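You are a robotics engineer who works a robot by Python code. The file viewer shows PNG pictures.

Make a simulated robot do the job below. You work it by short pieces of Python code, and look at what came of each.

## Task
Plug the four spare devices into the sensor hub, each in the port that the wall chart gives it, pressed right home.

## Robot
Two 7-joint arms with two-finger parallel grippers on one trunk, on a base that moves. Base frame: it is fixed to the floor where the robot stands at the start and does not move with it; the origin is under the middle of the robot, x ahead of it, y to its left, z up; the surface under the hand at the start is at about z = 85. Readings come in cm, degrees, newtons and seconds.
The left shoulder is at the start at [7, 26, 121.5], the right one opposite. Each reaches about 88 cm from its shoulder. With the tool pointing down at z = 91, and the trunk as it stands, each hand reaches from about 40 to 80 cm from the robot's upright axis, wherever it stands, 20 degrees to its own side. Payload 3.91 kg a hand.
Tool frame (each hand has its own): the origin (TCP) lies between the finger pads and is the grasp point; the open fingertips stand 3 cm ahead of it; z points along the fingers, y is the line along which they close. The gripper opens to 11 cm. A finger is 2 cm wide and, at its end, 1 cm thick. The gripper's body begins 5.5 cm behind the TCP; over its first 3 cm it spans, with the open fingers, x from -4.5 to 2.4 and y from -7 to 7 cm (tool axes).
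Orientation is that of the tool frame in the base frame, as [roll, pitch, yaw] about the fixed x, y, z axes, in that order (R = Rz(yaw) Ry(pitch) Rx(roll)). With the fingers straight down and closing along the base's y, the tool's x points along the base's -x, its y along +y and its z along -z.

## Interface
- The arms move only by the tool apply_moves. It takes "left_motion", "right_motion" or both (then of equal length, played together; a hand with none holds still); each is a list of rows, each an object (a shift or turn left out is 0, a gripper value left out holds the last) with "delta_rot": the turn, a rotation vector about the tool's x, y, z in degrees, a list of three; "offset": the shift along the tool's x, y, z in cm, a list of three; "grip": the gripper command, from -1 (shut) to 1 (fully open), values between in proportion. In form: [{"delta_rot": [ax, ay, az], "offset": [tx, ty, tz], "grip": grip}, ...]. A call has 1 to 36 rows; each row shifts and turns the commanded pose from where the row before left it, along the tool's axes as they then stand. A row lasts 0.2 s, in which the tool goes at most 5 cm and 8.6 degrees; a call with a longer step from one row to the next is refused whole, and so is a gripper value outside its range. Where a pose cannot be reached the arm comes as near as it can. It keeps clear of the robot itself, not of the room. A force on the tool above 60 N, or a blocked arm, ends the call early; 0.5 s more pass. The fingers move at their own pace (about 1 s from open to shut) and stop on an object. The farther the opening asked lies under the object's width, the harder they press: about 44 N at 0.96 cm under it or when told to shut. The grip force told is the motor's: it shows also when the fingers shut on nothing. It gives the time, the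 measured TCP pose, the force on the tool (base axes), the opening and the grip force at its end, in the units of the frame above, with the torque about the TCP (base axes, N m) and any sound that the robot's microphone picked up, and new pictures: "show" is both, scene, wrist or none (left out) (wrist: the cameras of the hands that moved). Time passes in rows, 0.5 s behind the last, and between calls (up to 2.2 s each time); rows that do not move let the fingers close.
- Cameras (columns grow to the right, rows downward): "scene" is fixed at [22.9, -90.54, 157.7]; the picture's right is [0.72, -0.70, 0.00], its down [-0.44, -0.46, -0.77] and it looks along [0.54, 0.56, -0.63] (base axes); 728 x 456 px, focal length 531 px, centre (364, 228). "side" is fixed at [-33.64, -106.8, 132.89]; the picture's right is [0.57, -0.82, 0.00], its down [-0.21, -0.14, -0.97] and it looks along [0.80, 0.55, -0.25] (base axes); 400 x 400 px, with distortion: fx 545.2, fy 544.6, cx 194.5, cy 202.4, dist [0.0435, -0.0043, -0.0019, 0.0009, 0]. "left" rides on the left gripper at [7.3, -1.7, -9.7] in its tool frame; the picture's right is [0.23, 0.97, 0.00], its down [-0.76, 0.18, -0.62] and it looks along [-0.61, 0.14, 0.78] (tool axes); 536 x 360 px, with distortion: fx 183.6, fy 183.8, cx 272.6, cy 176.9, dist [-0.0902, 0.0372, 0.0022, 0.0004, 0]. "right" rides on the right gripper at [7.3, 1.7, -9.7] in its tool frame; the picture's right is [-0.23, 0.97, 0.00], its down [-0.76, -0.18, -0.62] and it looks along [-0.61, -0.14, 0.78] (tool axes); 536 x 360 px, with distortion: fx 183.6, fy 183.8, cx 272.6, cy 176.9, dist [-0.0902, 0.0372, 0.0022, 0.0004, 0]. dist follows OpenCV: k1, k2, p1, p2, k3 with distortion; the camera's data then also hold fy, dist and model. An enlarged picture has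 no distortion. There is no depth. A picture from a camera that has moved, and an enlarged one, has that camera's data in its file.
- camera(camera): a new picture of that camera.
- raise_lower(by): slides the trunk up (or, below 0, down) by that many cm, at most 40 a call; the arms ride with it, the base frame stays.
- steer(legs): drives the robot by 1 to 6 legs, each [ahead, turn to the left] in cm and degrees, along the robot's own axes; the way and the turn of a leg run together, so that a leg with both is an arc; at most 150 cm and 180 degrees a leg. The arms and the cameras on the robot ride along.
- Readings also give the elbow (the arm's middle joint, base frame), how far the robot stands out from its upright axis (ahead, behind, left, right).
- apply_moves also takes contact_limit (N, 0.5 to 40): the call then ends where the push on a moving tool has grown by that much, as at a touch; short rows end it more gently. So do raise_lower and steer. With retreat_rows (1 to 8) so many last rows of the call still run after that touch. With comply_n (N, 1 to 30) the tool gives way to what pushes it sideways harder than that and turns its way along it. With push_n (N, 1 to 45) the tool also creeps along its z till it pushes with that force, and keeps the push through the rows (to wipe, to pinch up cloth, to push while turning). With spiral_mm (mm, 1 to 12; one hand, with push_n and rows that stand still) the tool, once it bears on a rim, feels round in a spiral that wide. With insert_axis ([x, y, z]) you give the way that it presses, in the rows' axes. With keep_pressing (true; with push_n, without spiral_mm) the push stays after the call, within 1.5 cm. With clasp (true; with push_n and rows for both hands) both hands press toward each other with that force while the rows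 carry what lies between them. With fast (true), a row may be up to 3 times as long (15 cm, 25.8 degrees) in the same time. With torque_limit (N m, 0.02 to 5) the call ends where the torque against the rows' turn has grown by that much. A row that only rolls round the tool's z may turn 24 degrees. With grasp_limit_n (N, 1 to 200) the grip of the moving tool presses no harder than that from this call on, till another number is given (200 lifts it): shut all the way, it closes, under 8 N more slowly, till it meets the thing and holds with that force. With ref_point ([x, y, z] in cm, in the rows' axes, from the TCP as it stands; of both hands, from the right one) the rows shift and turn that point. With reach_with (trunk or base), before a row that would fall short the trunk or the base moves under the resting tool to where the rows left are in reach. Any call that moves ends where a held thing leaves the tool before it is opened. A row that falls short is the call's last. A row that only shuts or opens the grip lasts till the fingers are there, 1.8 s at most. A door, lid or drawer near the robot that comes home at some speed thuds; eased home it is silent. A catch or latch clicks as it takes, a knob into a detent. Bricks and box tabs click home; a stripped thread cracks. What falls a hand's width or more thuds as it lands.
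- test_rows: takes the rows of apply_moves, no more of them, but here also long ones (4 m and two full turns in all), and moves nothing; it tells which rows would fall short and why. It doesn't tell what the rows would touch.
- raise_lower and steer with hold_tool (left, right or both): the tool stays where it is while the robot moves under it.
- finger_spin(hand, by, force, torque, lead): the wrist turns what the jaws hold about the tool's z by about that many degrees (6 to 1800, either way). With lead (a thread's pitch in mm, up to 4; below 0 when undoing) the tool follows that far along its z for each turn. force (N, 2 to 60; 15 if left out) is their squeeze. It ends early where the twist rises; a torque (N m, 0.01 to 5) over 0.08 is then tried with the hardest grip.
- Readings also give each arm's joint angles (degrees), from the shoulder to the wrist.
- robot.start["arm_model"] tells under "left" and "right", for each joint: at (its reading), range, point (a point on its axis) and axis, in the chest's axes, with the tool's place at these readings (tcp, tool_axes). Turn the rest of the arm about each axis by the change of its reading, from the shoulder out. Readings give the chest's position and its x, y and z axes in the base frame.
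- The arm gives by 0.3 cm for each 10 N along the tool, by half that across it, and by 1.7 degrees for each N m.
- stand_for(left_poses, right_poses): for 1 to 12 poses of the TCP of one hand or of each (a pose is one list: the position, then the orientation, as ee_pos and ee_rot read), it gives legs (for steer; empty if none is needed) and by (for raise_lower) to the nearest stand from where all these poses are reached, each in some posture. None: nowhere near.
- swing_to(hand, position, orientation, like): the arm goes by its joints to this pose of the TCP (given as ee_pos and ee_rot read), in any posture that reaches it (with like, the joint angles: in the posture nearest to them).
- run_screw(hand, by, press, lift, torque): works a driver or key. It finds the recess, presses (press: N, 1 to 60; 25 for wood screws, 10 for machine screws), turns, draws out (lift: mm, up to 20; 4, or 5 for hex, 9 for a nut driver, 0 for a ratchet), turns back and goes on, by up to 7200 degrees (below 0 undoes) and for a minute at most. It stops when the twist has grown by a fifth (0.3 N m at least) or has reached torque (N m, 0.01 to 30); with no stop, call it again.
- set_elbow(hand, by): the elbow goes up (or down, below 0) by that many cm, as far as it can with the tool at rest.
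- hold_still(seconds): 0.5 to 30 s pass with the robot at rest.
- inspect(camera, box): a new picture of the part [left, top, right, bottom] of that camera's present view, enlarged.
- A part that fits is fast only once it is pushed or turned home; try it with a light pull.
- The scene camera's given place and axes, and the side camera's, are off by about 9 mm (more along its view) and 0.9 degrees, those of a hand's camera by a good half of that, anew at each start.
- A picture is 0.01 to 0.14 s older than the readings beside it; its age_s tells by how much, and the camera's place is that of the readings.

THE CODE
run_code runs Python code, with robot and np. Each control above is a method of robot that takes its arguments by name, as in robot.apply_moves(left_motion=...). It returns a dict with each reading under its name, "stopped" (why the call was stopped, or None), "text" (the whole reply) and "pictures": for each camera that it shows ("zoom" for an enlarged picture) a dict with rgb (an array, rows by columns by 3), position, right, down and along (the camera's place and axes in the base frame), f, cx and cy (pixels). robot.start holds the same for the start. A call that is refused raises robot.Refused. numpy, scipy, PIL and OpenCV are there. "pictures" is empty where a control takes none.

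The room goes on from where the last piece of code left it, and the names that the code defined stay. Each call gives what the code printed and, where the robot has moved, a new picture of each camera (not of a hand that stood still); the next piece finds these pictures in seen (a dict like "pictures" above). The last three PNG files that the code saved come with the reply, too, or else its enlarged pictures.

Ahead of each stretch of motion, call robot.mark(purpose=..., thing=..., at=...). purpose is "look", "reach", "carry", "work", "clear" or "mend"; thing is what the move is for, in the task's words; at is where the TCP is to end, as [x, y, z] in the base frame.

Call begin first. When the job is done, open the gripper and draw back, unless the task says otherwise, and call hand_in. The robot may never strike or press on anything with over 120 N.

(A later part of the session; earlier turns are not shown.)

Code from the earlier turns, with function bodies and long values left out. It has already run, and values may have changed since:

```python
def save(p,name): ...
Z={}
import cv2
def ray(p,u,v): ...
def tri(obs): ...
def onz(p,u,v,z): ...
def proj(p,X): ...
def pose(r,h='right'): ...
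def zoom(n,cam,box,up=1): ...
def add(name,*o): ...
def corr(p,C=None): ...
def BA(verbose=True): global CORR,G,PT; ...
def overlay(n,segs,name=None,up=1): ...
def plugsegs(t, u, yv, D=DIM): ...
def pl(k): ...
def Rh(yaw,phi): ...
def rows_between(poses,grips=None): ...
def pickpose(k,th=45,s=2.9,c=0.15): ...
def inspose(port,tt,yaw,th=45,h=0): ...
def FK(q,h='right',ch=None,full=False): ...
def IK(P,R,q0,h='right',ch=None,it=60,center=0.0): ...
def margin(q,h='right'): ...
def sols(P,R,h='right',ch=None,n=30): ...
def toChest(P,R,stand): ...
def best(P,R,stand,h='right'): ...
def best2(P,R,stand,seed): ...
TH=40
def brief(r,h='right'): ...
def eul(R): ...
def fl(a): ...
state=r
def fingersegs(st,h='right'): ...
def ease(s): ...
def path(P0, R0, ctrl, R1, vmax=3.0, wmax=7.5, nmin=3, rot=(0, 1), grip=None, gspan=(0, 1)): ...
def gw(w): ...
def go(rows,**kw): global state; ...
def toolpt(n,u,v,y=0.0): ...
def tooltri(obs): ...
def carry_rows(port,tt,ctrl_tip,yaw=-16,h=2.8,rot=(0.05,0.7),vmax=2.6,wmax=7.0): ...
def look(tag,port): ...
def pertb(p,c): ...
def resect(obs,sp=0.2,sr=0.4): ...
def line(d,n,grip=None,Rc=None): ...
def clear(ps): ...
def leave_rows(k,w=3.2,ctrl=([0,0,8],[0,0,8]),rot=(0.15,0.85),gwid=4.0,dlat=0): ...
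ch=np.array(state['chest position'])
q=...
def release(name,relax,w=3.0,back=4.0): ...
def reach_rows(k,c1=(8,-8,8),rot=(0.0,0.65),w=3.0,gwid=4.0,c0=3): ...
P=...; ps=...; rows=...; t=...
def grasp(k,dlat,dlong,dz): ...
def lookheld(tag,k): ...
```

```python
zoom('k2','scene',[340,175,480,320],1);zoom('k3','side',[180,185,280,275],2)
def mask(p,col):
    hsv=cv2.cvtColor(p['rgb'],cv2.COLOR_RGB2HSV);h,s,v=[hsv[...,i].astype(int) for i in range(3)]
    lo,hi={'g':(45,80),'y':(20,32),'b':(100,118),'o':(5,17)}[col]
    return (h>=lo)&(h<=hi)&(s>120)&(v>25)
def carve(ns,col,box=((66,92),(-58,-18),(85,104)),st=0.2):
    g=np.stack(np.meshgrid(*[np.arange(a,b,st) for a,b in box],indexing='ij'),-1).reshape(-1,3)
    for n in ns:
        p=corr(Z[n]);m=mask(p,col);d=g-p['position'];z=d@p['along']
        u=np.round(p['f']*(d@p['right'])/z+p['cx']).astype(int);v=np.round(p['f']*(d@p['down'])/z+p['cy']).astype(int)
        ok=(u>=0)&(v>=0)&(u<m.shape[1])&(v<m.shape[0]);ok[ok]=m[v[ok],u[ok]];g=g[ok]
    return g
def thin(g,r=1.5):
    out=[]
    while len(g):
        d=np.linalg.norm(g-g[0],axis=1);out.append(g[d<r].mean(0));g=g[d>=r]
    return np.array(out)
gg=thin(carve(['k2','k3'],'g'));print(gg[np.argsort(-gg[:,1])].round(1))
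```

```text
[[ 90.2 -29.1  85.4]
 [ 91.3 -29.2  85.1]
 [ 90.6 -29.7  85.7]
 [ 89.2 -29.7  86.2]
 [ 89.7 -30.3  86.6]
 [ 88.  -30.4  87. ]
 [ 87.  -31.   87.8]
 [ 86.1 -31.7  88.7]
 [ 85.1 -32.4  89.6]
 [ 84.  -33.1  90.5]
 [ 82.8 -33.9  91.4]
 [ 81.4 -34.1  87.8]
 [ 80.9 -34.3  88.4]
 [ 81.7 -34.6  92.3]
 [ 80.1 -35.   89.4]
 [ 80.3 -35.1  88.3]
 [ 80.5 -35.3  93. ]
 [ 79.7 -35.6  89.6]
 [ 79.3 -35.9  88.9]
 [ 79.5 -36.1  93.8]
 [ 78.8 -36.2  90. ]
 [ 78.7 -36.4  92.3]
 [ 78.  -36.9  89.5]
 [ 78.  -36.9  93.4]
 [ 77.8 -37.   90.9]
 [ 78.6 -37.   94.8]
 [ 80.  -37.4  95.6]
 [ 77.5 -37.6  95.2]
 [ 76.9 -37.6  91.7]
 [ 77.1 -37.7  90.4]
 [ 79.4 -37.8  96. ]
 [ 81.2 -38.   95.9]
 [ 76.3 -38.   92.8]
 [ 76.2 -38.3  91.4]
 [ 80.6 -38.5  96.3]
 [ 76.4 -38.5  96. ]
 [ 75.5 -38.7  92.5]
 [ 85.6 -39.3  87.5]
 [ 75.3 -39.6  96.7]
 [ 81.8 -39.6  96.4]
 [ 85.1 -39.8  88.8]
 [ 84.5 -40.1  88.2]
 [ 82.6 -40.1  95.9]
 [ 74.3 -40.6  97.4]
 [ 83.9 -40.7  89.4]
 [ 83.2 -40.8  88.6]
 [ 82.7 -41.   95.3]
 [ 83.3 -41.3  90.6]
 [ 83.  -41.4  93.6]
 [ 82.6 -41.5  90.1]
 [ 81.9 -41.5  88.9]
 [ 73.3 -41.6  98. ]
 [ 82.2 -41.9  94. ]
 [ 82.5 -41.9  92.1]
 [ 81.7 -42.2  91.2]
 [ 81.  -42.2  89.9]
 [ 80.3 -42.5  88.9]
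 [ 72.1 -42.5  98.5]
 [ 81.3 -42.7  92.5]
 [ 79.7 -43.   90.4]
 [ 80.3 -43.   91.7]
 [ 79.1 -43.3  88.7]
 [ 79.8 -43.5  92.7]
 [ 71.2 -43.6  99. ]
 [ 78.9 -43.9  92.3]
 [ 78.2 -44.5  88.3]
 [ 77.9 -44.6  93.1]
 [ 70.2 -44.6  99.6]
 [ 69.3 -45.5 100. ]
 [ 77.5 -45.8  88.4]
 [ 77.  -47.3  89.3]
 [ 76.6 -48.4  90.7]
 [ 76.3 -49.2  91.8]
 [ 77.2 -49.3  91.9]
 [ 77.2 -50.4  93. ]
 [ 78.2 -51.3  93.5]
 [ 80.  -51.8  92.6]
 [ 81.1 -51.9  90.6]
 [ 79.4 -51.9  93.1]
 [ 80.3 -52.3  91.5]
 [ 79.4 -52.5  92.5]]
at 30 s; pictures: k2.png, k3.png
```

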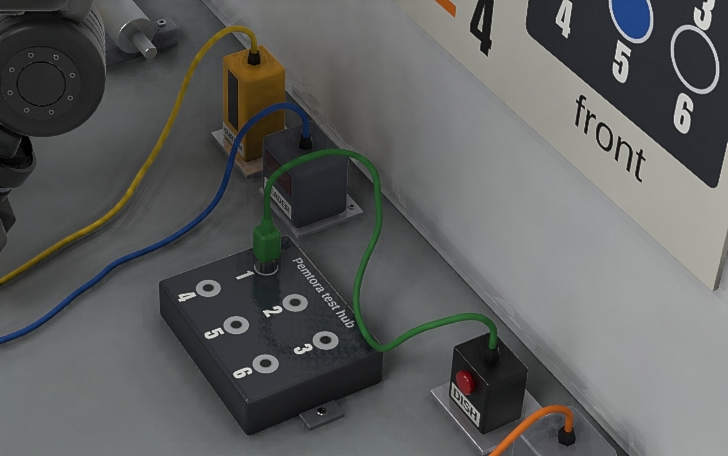

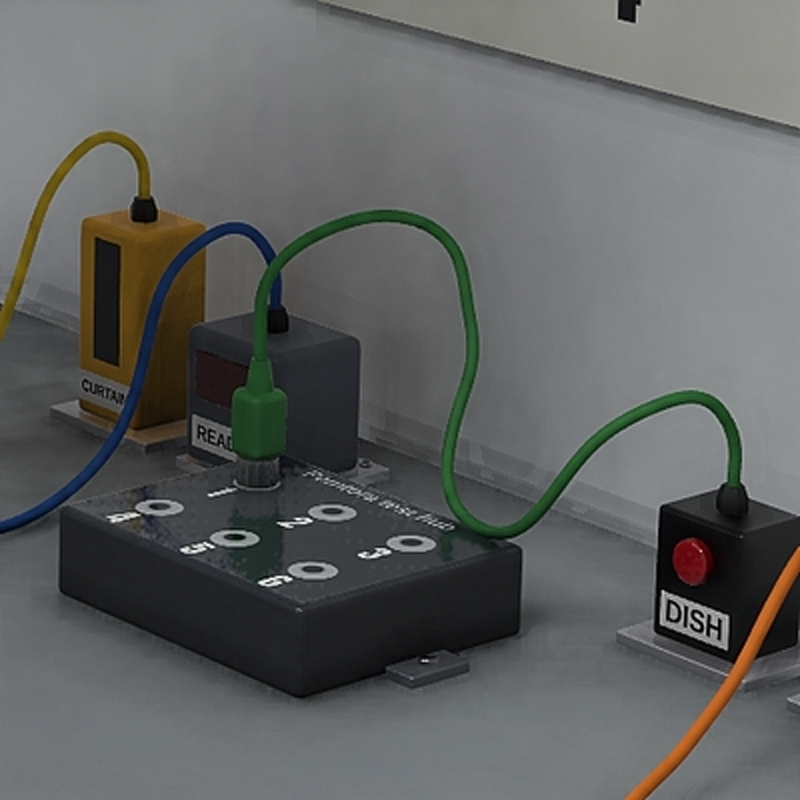

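```python
tt=np.array([1.52,0,4.56])
def carry2(port,tt,c0,mids,yaw=-16,h=0.9,rot=(0.04,0.6),vmax=2.8,wmax=7.0,up=7):
    Pc,Rc=pose(state);Pi,Ri=inspose(port,tt,yaw,TH,h=h)
    off=-Ri@tt
    return path(Pc,Rc,[Pc+c0]+[np.array(m,float)+off for m in mids]+[Pi+[0,0,up],Pi],Ri,vmax=vmax,wmax=wmax,rot=rot)
for rot in [(0.04,0.6),(0.1,0.7),(0.15,0.75),(0.2,0.8)]:
    rows,ps=carry2(3,tt,[0,0,14],[(80,-27,105),(85,-43,106)],rot=rot,up=9)
    t=robot.test_rows(right_motion=rows)['text'];print(rot,len(rows),clear(ps),t[:160])
    if t.startswith('every'): break
for p,R_ in ps: print((p+R_@tt).round(1),(p-19*R_[:,2]).round(1))
```

```text
(0.04, 0.6) 26 (np.float64(3.6), np.float64(4.4)) right hand would fall short: row 10 (row 10: joint 5, 7 at its end (1 is at the shoulder); short by 0.8 cm and 3.0 degrees; another posture of the arm reaches t
(0.1, 0.7) 26 (np.float64(3.6), np.float64(4.4)) every row is in reach
[ 55.5 -19.6  85.7] [ 70.3 -26.6 102.7]
[ 55.5 -19.6  86.4] [ 70.3 -26.6 103.4]
[ 55.7 -19.7  88.2] [ 70.5 -26.7 105.2]
[ 56.5 -20.   90.8] [ 71.3 -26.9 107.9]
[ 57.7 -20.5  93. ] [ 72.1 -27.2 110.5]
[ 59.2 -21.1  94.6] [ 72.4 -27.4 113.2]
[ 60.7 -21.9  96. ] [ 72.6 -27.6 115.6]
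[ 62.3 -22.8  97. ] [ 72.7 -27.8 117.6]
[ 63.9 -23.8  97.9] [ 72.6 -28.1 119.5]
[ 65.6 -24.9  98.7] [ 72.4 -28.4 121. ]
[ 67.2 -26.   99.3] [ 72.  -28.7 122.2]
[ 68.7 -27.2  99.8] [ 71.5 -29.1 123.2]
[ 70.2 -28.4 100.3] [ 70.9 -29.5 123.9]
[ 71.7 -29.7 100.7] [ 70.2 -30.  124.2]
[ 73.1 -31.1 101. ] [ 69.3 -30.5 124.2]
[ 74.4 -32.5 101.2] [ 68.4 -31.1 124. ]
[ 75.7 -33.9 101.3] [ 67.4 -31.8 123.3]
[ 76.7 -35.4 101.3] [ 66.4 -32.5 122.4]
[ 77.7 -36.9 101.2] [ 65.3 -33.4 121. ]
[ 78.4 -38.4 100.9] [ 64.1 -34.4 119.3]
[ 78.8 -40.  100.2] [ 62.9 -35.5 117.1]
[ 78.5 -41.8  98.5] [ 62.  -37.1 114.8]
[ 77.6 -43.   96.2] [ 61.2 -38.3 112.5]
[ 76.7 -43.6  93.6] [ 60.3 -38.8 109.9]
[ 76.1 -43.8  91. ] [ 59.7 -39.1 107.3]
[ 75.9 -43.8  89.5] [ 59.5 -39.1 105.8]
[ 75.9 -43.8  89. ] [ 59.5 -39.1 105.3]
at 30 s; pictures: scene, side
```

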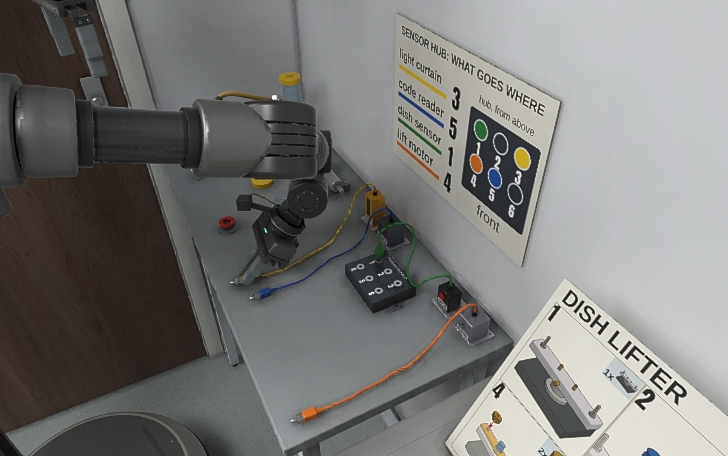

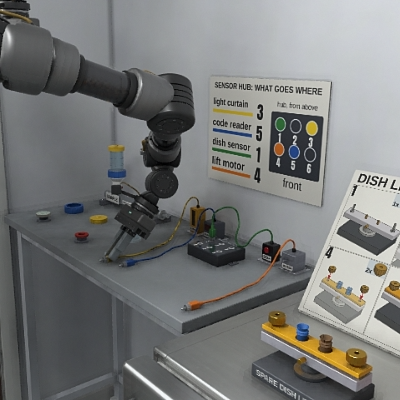

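```python
rows,ps=carry2(3,tt,[0,0,14],[(80,-27,105),(85,-43,106)],rot=(0.1,0.7),up=9,h=1.1)
t=robot.test_rows(right_motion=rows)['text'];print(t)
if t.startswith('every'):
    robot.mark(purpose='carry',thing='plug of the light curtain (yellow), to port 3',at=fl(ps[-1][0]))
    go(rows)
    look('m',3)
```

```text
every row is in reach
t 35.2 stopped None | pos [73.38, -43.1, 93.53] rot [179.8, 50.3, 164.1] F [0.0, -0.2, 0.3] T [0.01, -0.01, 0.0] w 1.25 ff 43.8 q [75.7, 58.0, -121.4, 103.9, -4.0, -53.7, 119.5] chest [16.13, 0.07, 133.49]
   > right joints allow a turn about the tool's z of: [190.0, -300.0]
m1 tip [405. 263.] [(1, [1131.0, -42.0]), (2, [747.0, 47.0]), (3, [384.0, 130.0]), (4, [1331.0, -330.0]), (5, [792.0, -195.0]), (6, [297.0, -71.0])]
m2 tip [550. 352.] [(1, [369.0, 174.0]), (2, [458.0, 285.0]), (3, [553.0, 402.0]), (4, [189.0, 240.0]), (5, [276.0, 355.0]), (6, [367.0, 475.0])]
m3 tip [404. 408.] [(1, [172.0, 380.0]), (2, [286.0, 425.0]), (3, [405.0, 472.0]), (4, [25.0, 417.0]), (5, [139.0, 464.0]), (6, [257.0, 513.0])]
at 35 s; pictures: scene, right, side, m1.png, m2.png, m3.png
```

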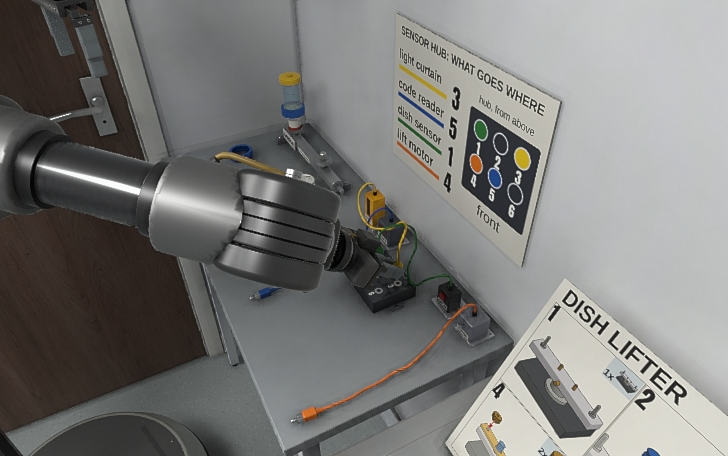

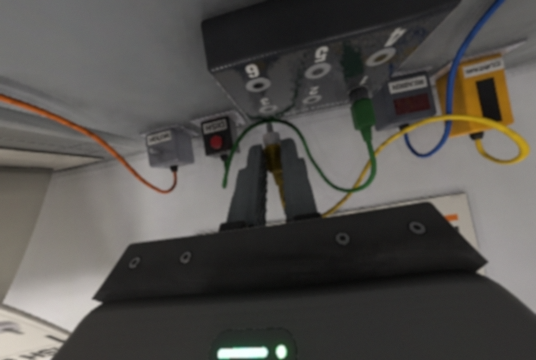

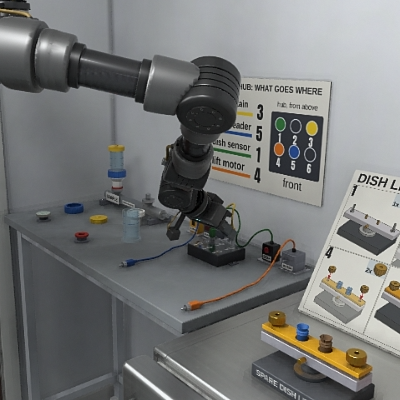

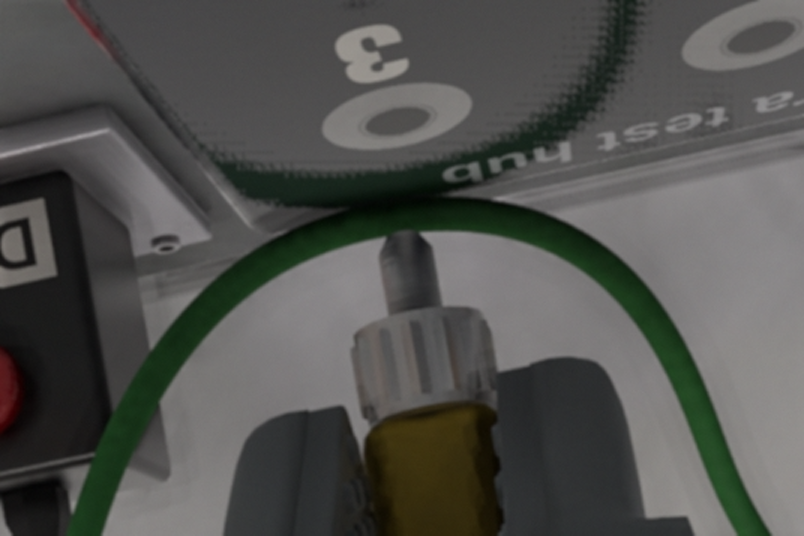

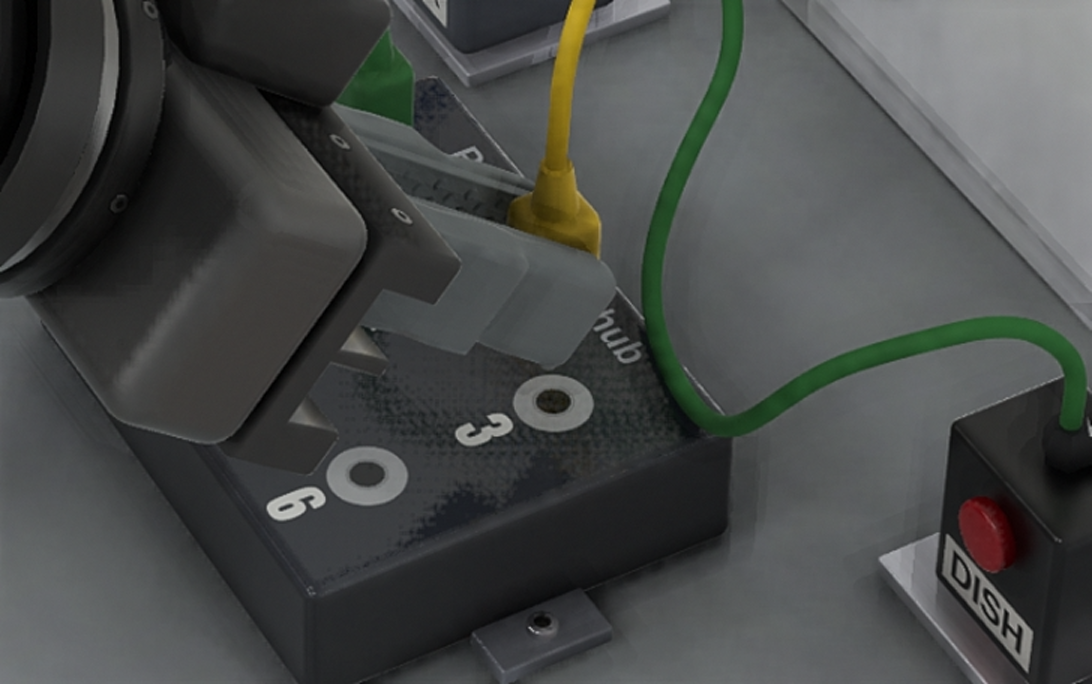

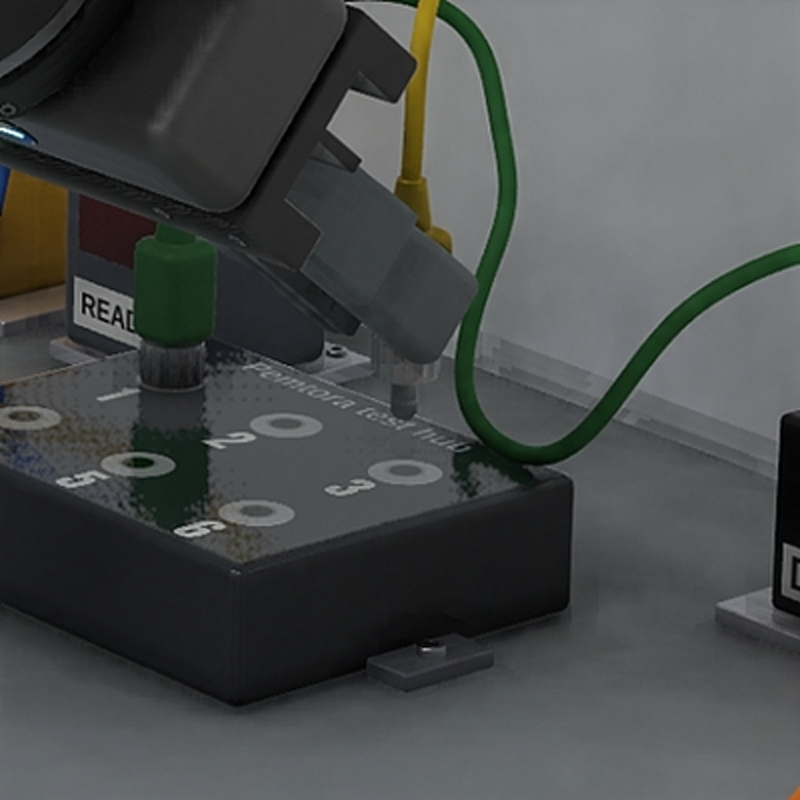

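```python
c=resect([('p3','m1',397,117),('p2','m1',761,33)])
X,e=tri([(pertb(corr(Z['m1']),c),407,258),(corr(Z['m3']),404,405)]);d=X-PT['p3'];print(d,e)
X2,e=tri([(corr(Z['m3']),412,180),(corr(Z['m2']),555,165)]);print(X2-X,e)
```

```text
resect [-0.1   0.09  0.02 -0.1  -0.11 -0.02] rms 0.2522192979517733
[-0.24 -0.06  1.49] [0.01, 0.01]
[0.04 0.01 4.71] [0.01, 0.01]
at 35 s; pictures: none, as the robot has not moved
```

```python
def down(total,n):
    R_=pose(state)[1];return [{'offset':fl(R_.T@np.array([0,0,-total/n]))} for i in range(n)]
def enter(d,name):
    robot.mark(purpose='work',thing=name,at=fl(pose(state)[0]+[-d[0],-d[1],-d[2]-0.7]))
    z1=max(d[2]-0.6,0.05)
    return go(line([-d[0],-d[1],-z1],3)+down(d[2]-z1+0.05,3),contact_limit=5)
r=enter(d,'plug of the light curtain (yellow), pressed home in port 3')
look('n',3)
```

```text
t 36.8 stopped None | pos [73.81, -43.02, 92.27] rot [179.5, 50.7, 163.9] F [0.0, 0.9, 3.7] T [0.05, -0.14, 0.01] w 1.25 ff 43.5 q [73.8, 56.8, -121.9, 101.5, -0.4, -52.9, 117.9] chest [16.09, 0.12, 133.49]
   > right joints allow a turn about the tool's z of: [190.0, -300.0]
n1 tip [403. 203.] [(1, [1148.0, 12.0]), (2, [751.0, 100.0]), (3, [376.0, 184.0]), (4, [1375.0, -231.0]), (5, [810.0, -96.0]), (6, [294.0, 27.0])]
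n2 tip [552. 365.] [(1, [359.0, 155.0]), (2, [449.0, 266.0]), (3, [543.0, 383.0]), (4, [179.0, 221.0]), (5, [266.0, 335.0]), (6, [357.0, 456.0])]
n3 tip [410. 435.] [(1, [172.0, 355.0]), (2, [286.0, 400.0]), (3, [405.0, 448.0]), (4, [25.0, 393.0]), (5, [139.0, 440.0]), (6, [257.0, 488.0])]
at 37 s; pictures: scene, right, side, n1.png, n2.png, n3.png
```

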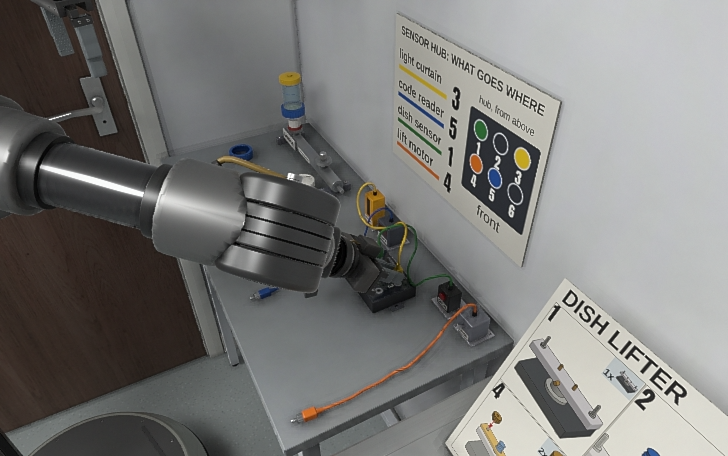

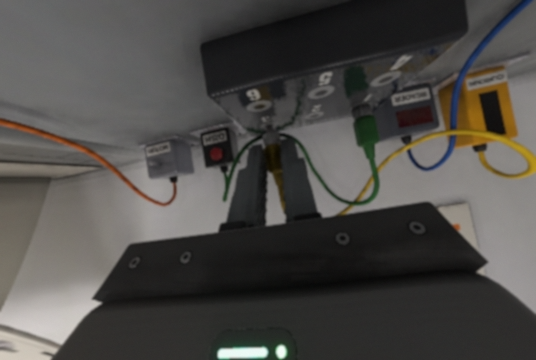

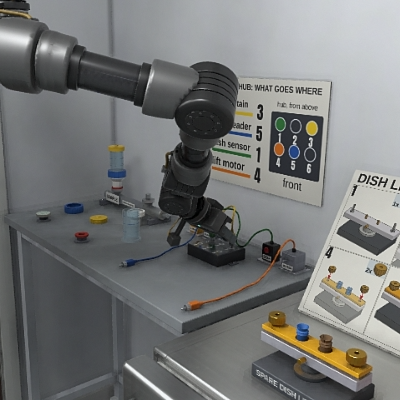

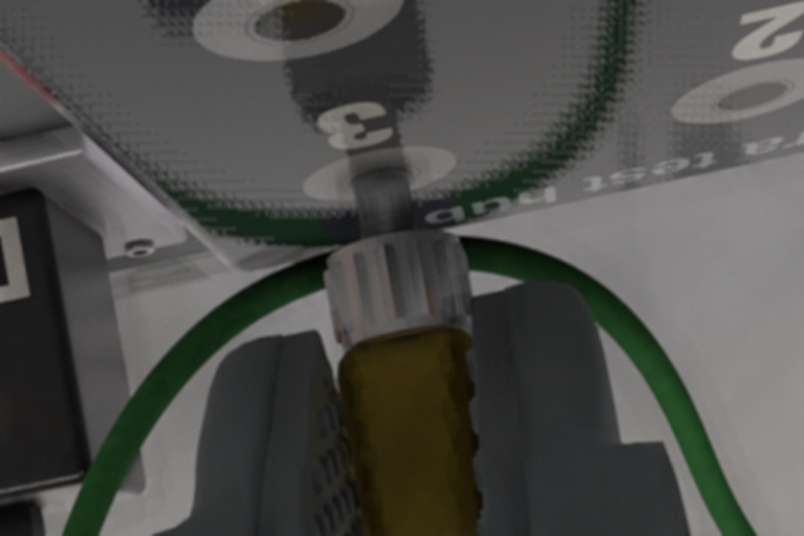

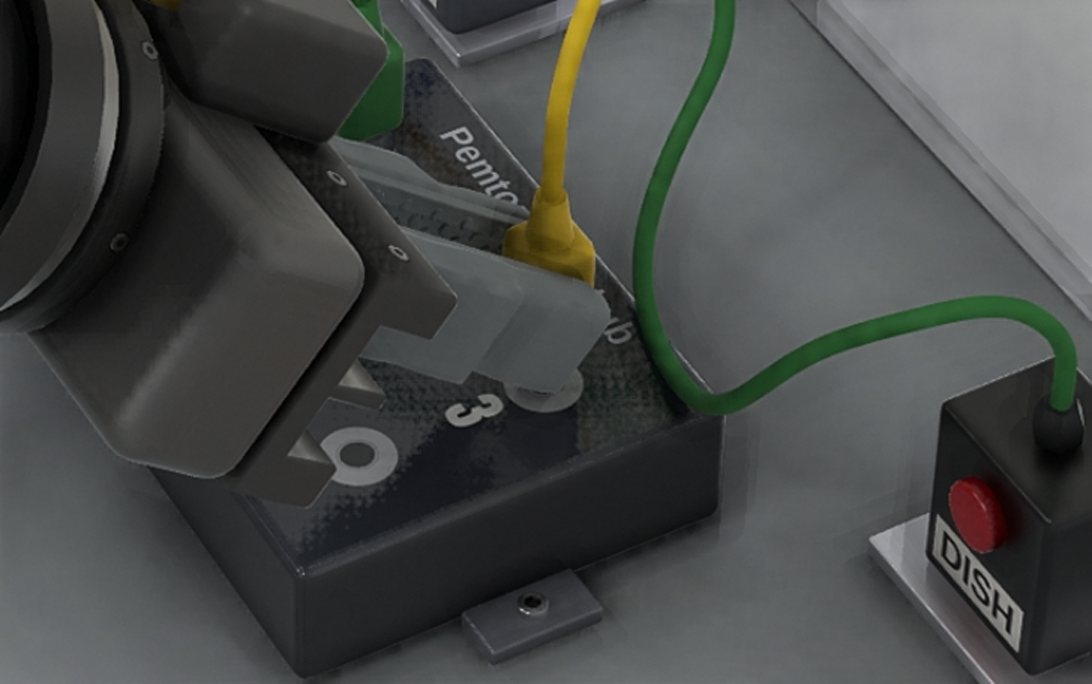

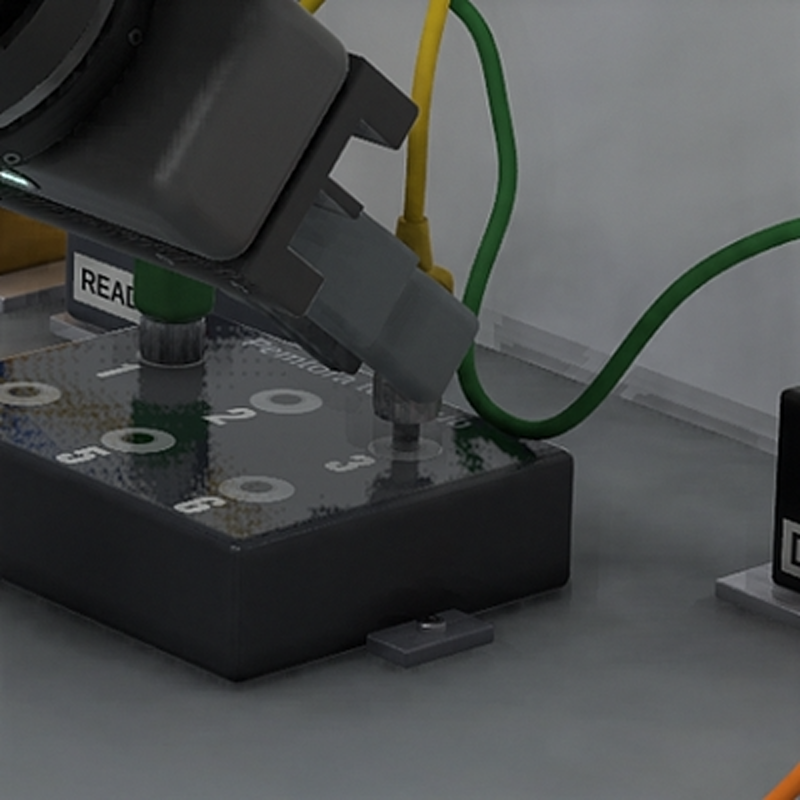

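```python
r=go(down(1.2,6),contact_limit=20)
look('o',3)
```

```text
t 38.4 stopped None | pos [73.74, -43.0, 91.32] rot [179.6, 51.1, 163.8] F [-2.8, 0.2, 12.5] T [-0.13, -0.14, -0.01] w 1.25 ff 43.8 q [72.5, 55.9, -122.1, 100.0, 1.6, -52.8, 117.1] chest [15.86, 0.11, 133.57]
   > right joints allow a turn about the tool's z of: [190.0, -300.0]
   > heard: snap
o1 tip [393. 157.] [(1, [1155.0, 70.0]), (2, [759.0, 154.0]), (3, [385.0, 233.0]), (4, [1380.0, -126.0]), (5, [819.0, 0.0]), (6, [306.0, 116.0])]
o2 tip [549. 382.] [(1, [359.0, 135.0]), (2, [449.0, 246.0]), (3, [543.0, 363.0]), (4, [179.0, 201.0]), (5, [266.0, 316.0]), (6, [357.0, 436.0])]
o3 tip [408. 455.] [(1, [171.0, 330.0]), (2, [286.0, 376.0]), (3, [405.0, 423.0]), (4, [24.0, 368.0]), (5, [138.0, 415.0]), (6, [257.0, 464.0])]
at 38 s; pictures: scene, right, side, o1.png, o2.png, o3.png
```

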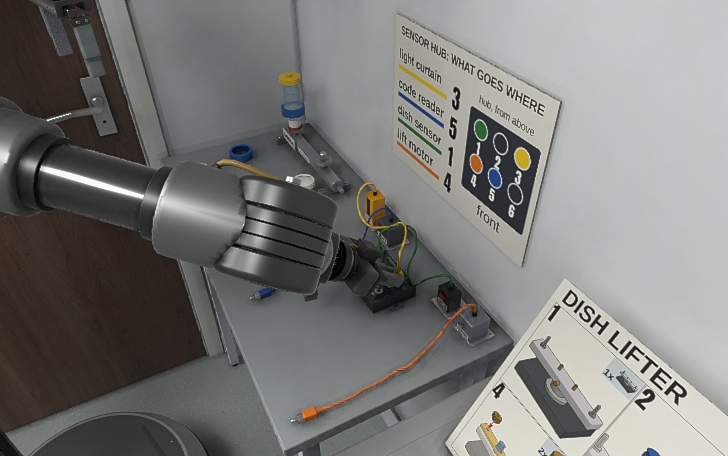

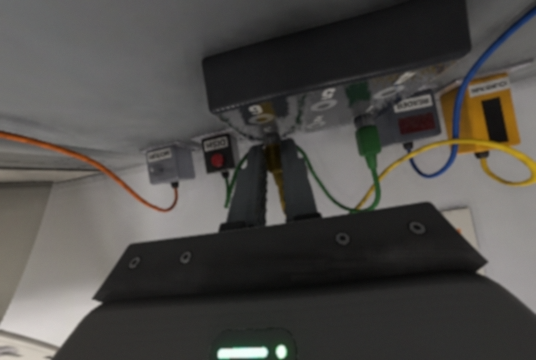

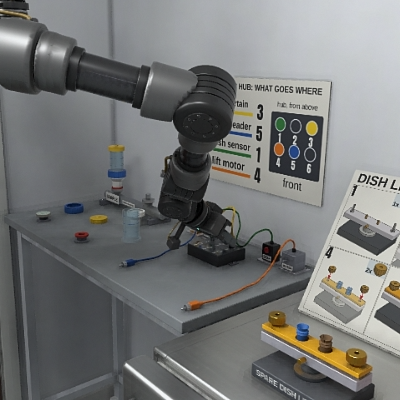

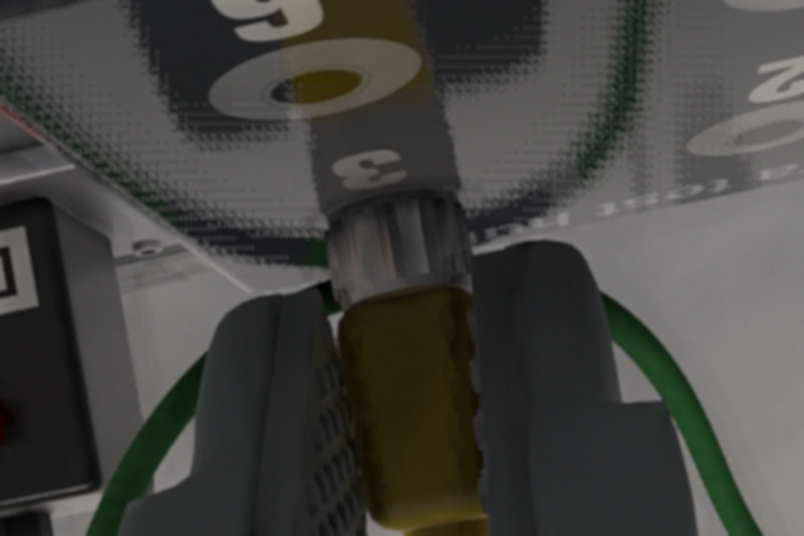

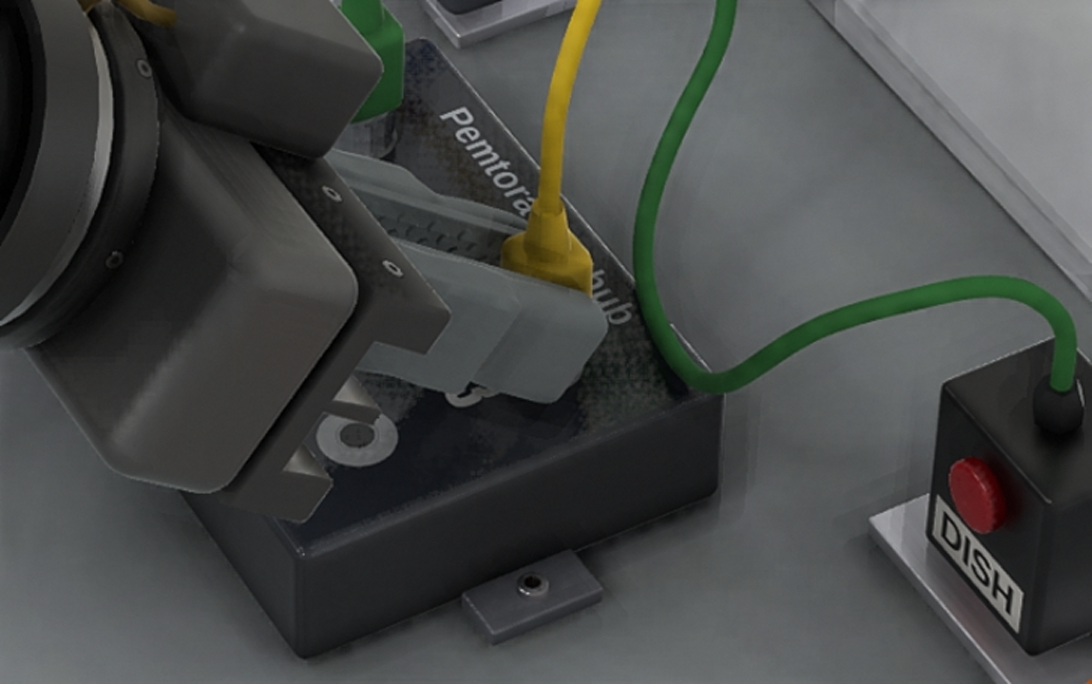

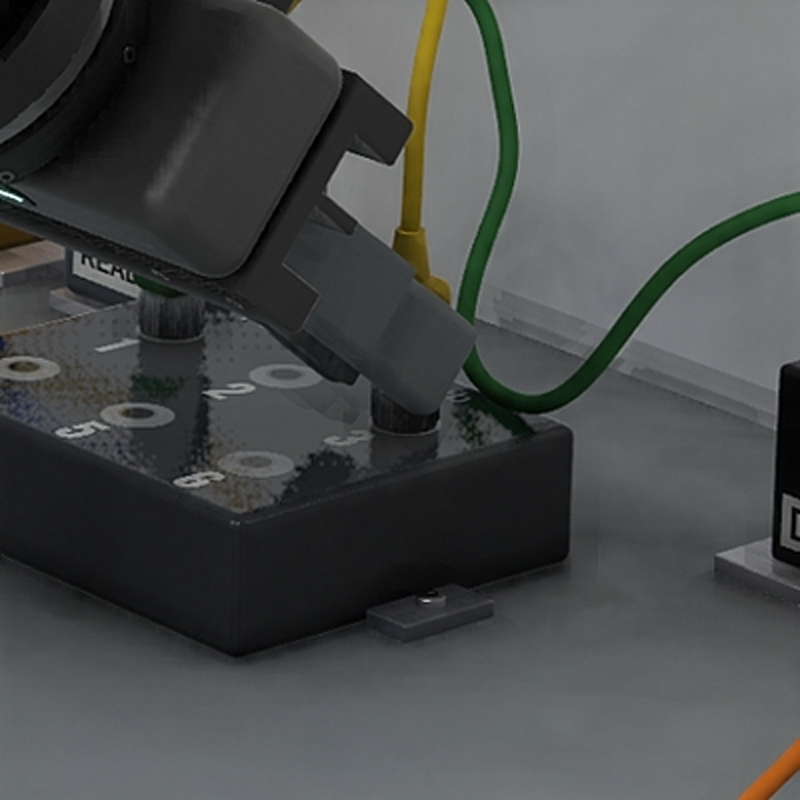

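```python
r=go(line([0,0,0.8],3)+[{},{}])
if r['right_force'][2]<-2.5:
    release('plug of the light curtain (yellow)',-r['right_force'][2]*0.045,w=2.7)
zoom('p2','scene',[340,175,480,320],1.5);zoom('p3','side',[170,185,280,275],2);zoom('p1','right',[160,30,536,230],2)
```

```text
t 39.4 stopped None | pos [73.79, -43.02, 91.36] rot [179.6, 50.3, 164.2] F [-0.6, 1.8, 0.8] T [0.07, 0.0, 0.02] w 1.25 ff 44.2 q [72.8, 56.4, -121.5, 100.5, -0.3, -52.5, 117.8] chest [16.06, 0.02, 133.49]
   > right joints allow a turn about the tool's z of: [190.0, -300.0]
at 39 s; pictures: scene, side, p2.png, p3.png, p1.png
```

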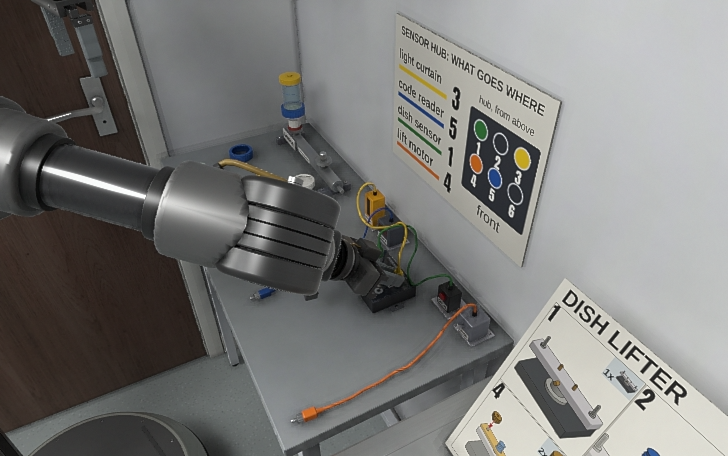

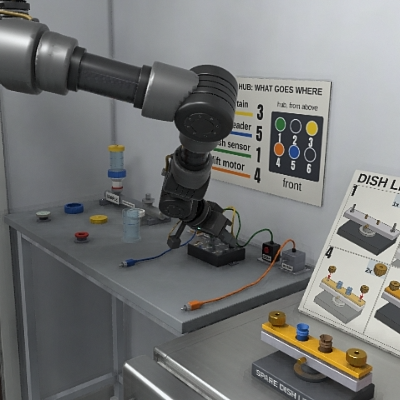

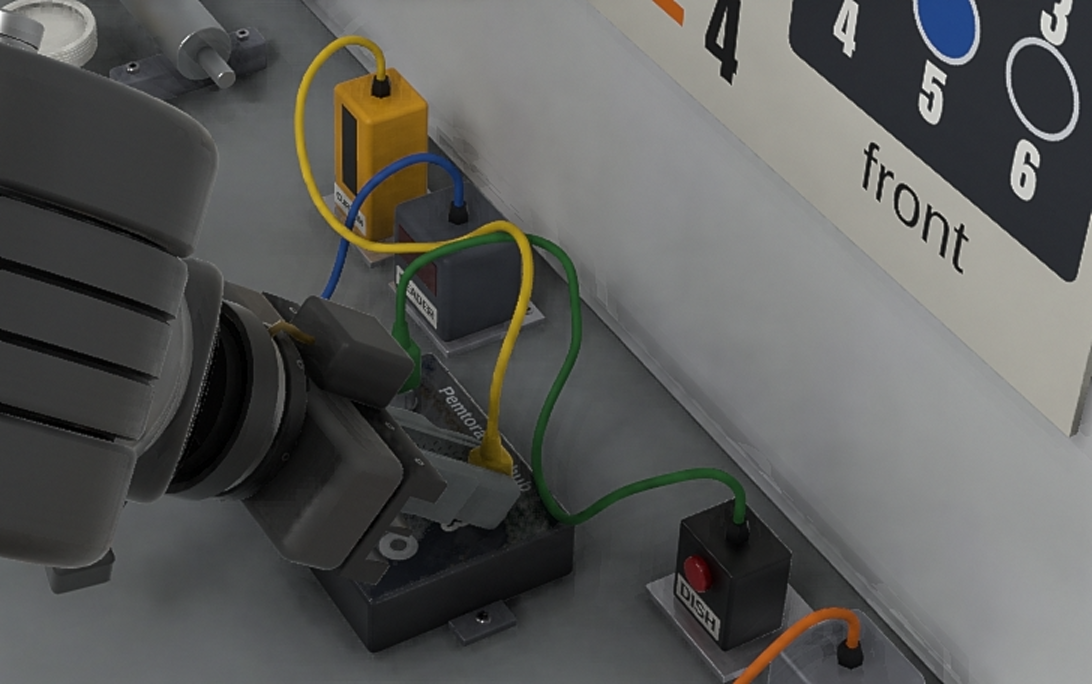

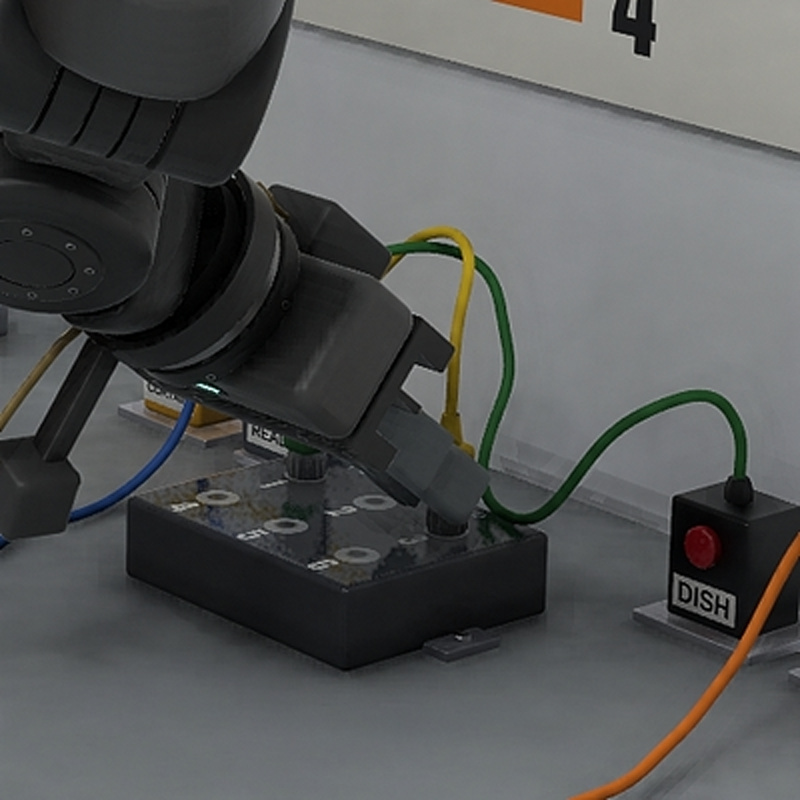

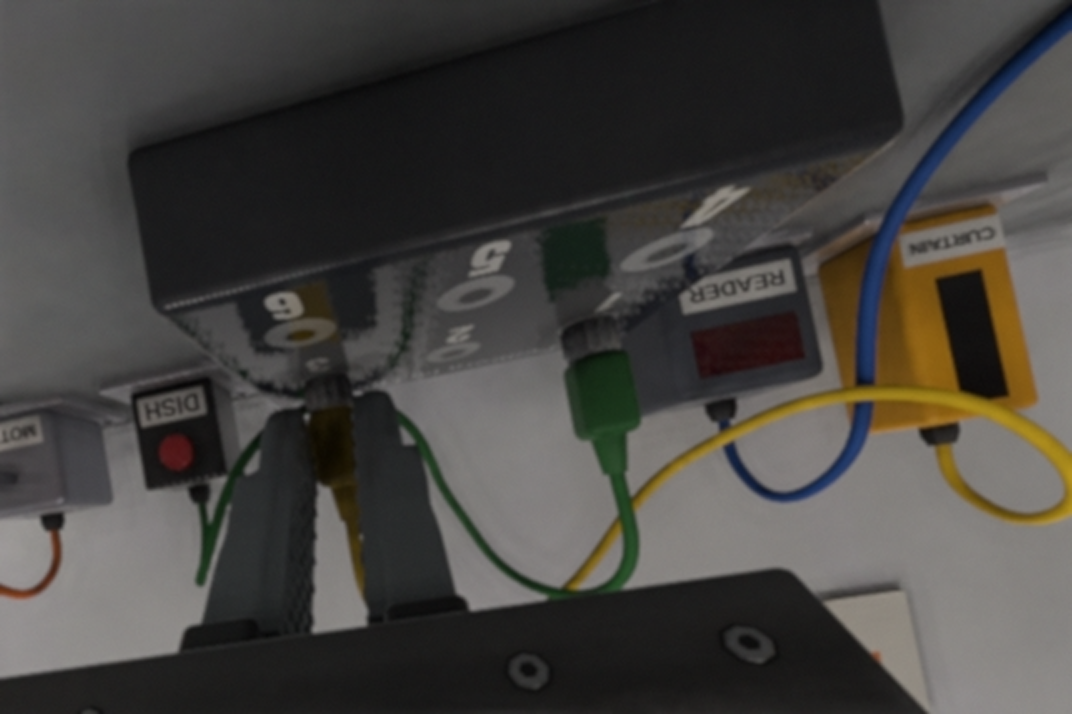

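```python
r=go(line([0,0,0.27],2)+[{},{}])
if r['right_force'][2]<-2.5:
    release('plug of the light curtain (yellow)',-r['right_force'][2]*0.05,w=2.7)
zoom('p2','scene',[340,175,480,320],1.5);zoom('p3','side',[170,185,280,275],2);zoom('p1','right',[160,30,536,230],2)
```

```text
t 40.3 stopped None | pos [73.81, -43.0, 91.32] rot [179.7, 49.9, 164.3] F [-1.4, 2.1, -6.2] T [0.15, 0.17, 0.04] w 1.25 ff 43.9 q [73.0, 56.5, -121.1, 100.6, -1.4, -52.1, 118.2] chest [16.12, -0.05, 133.5]
   > right joints allow a turn about the tool's z of: [190.0, -300.0]
t 41.9 stopped None | pos [70.86, -42.37, 94.56] rot [179.9, 50.2, 163.9] F [-0.4, 0.8, -0.4] T [0.0, 0.0, 0.0] w 2.64 ff 0.1 q [75.4, 60.6, -121.2, 110.2, -2.9, -58.3, 117.7] chest [16.13, -0.04, 133.61]
   > right joints allow a turn about the tool's z of: [60.0, -300.0]
at 42 s; pictures: scene, right, side, p2.png, p3.png, p1.png
```

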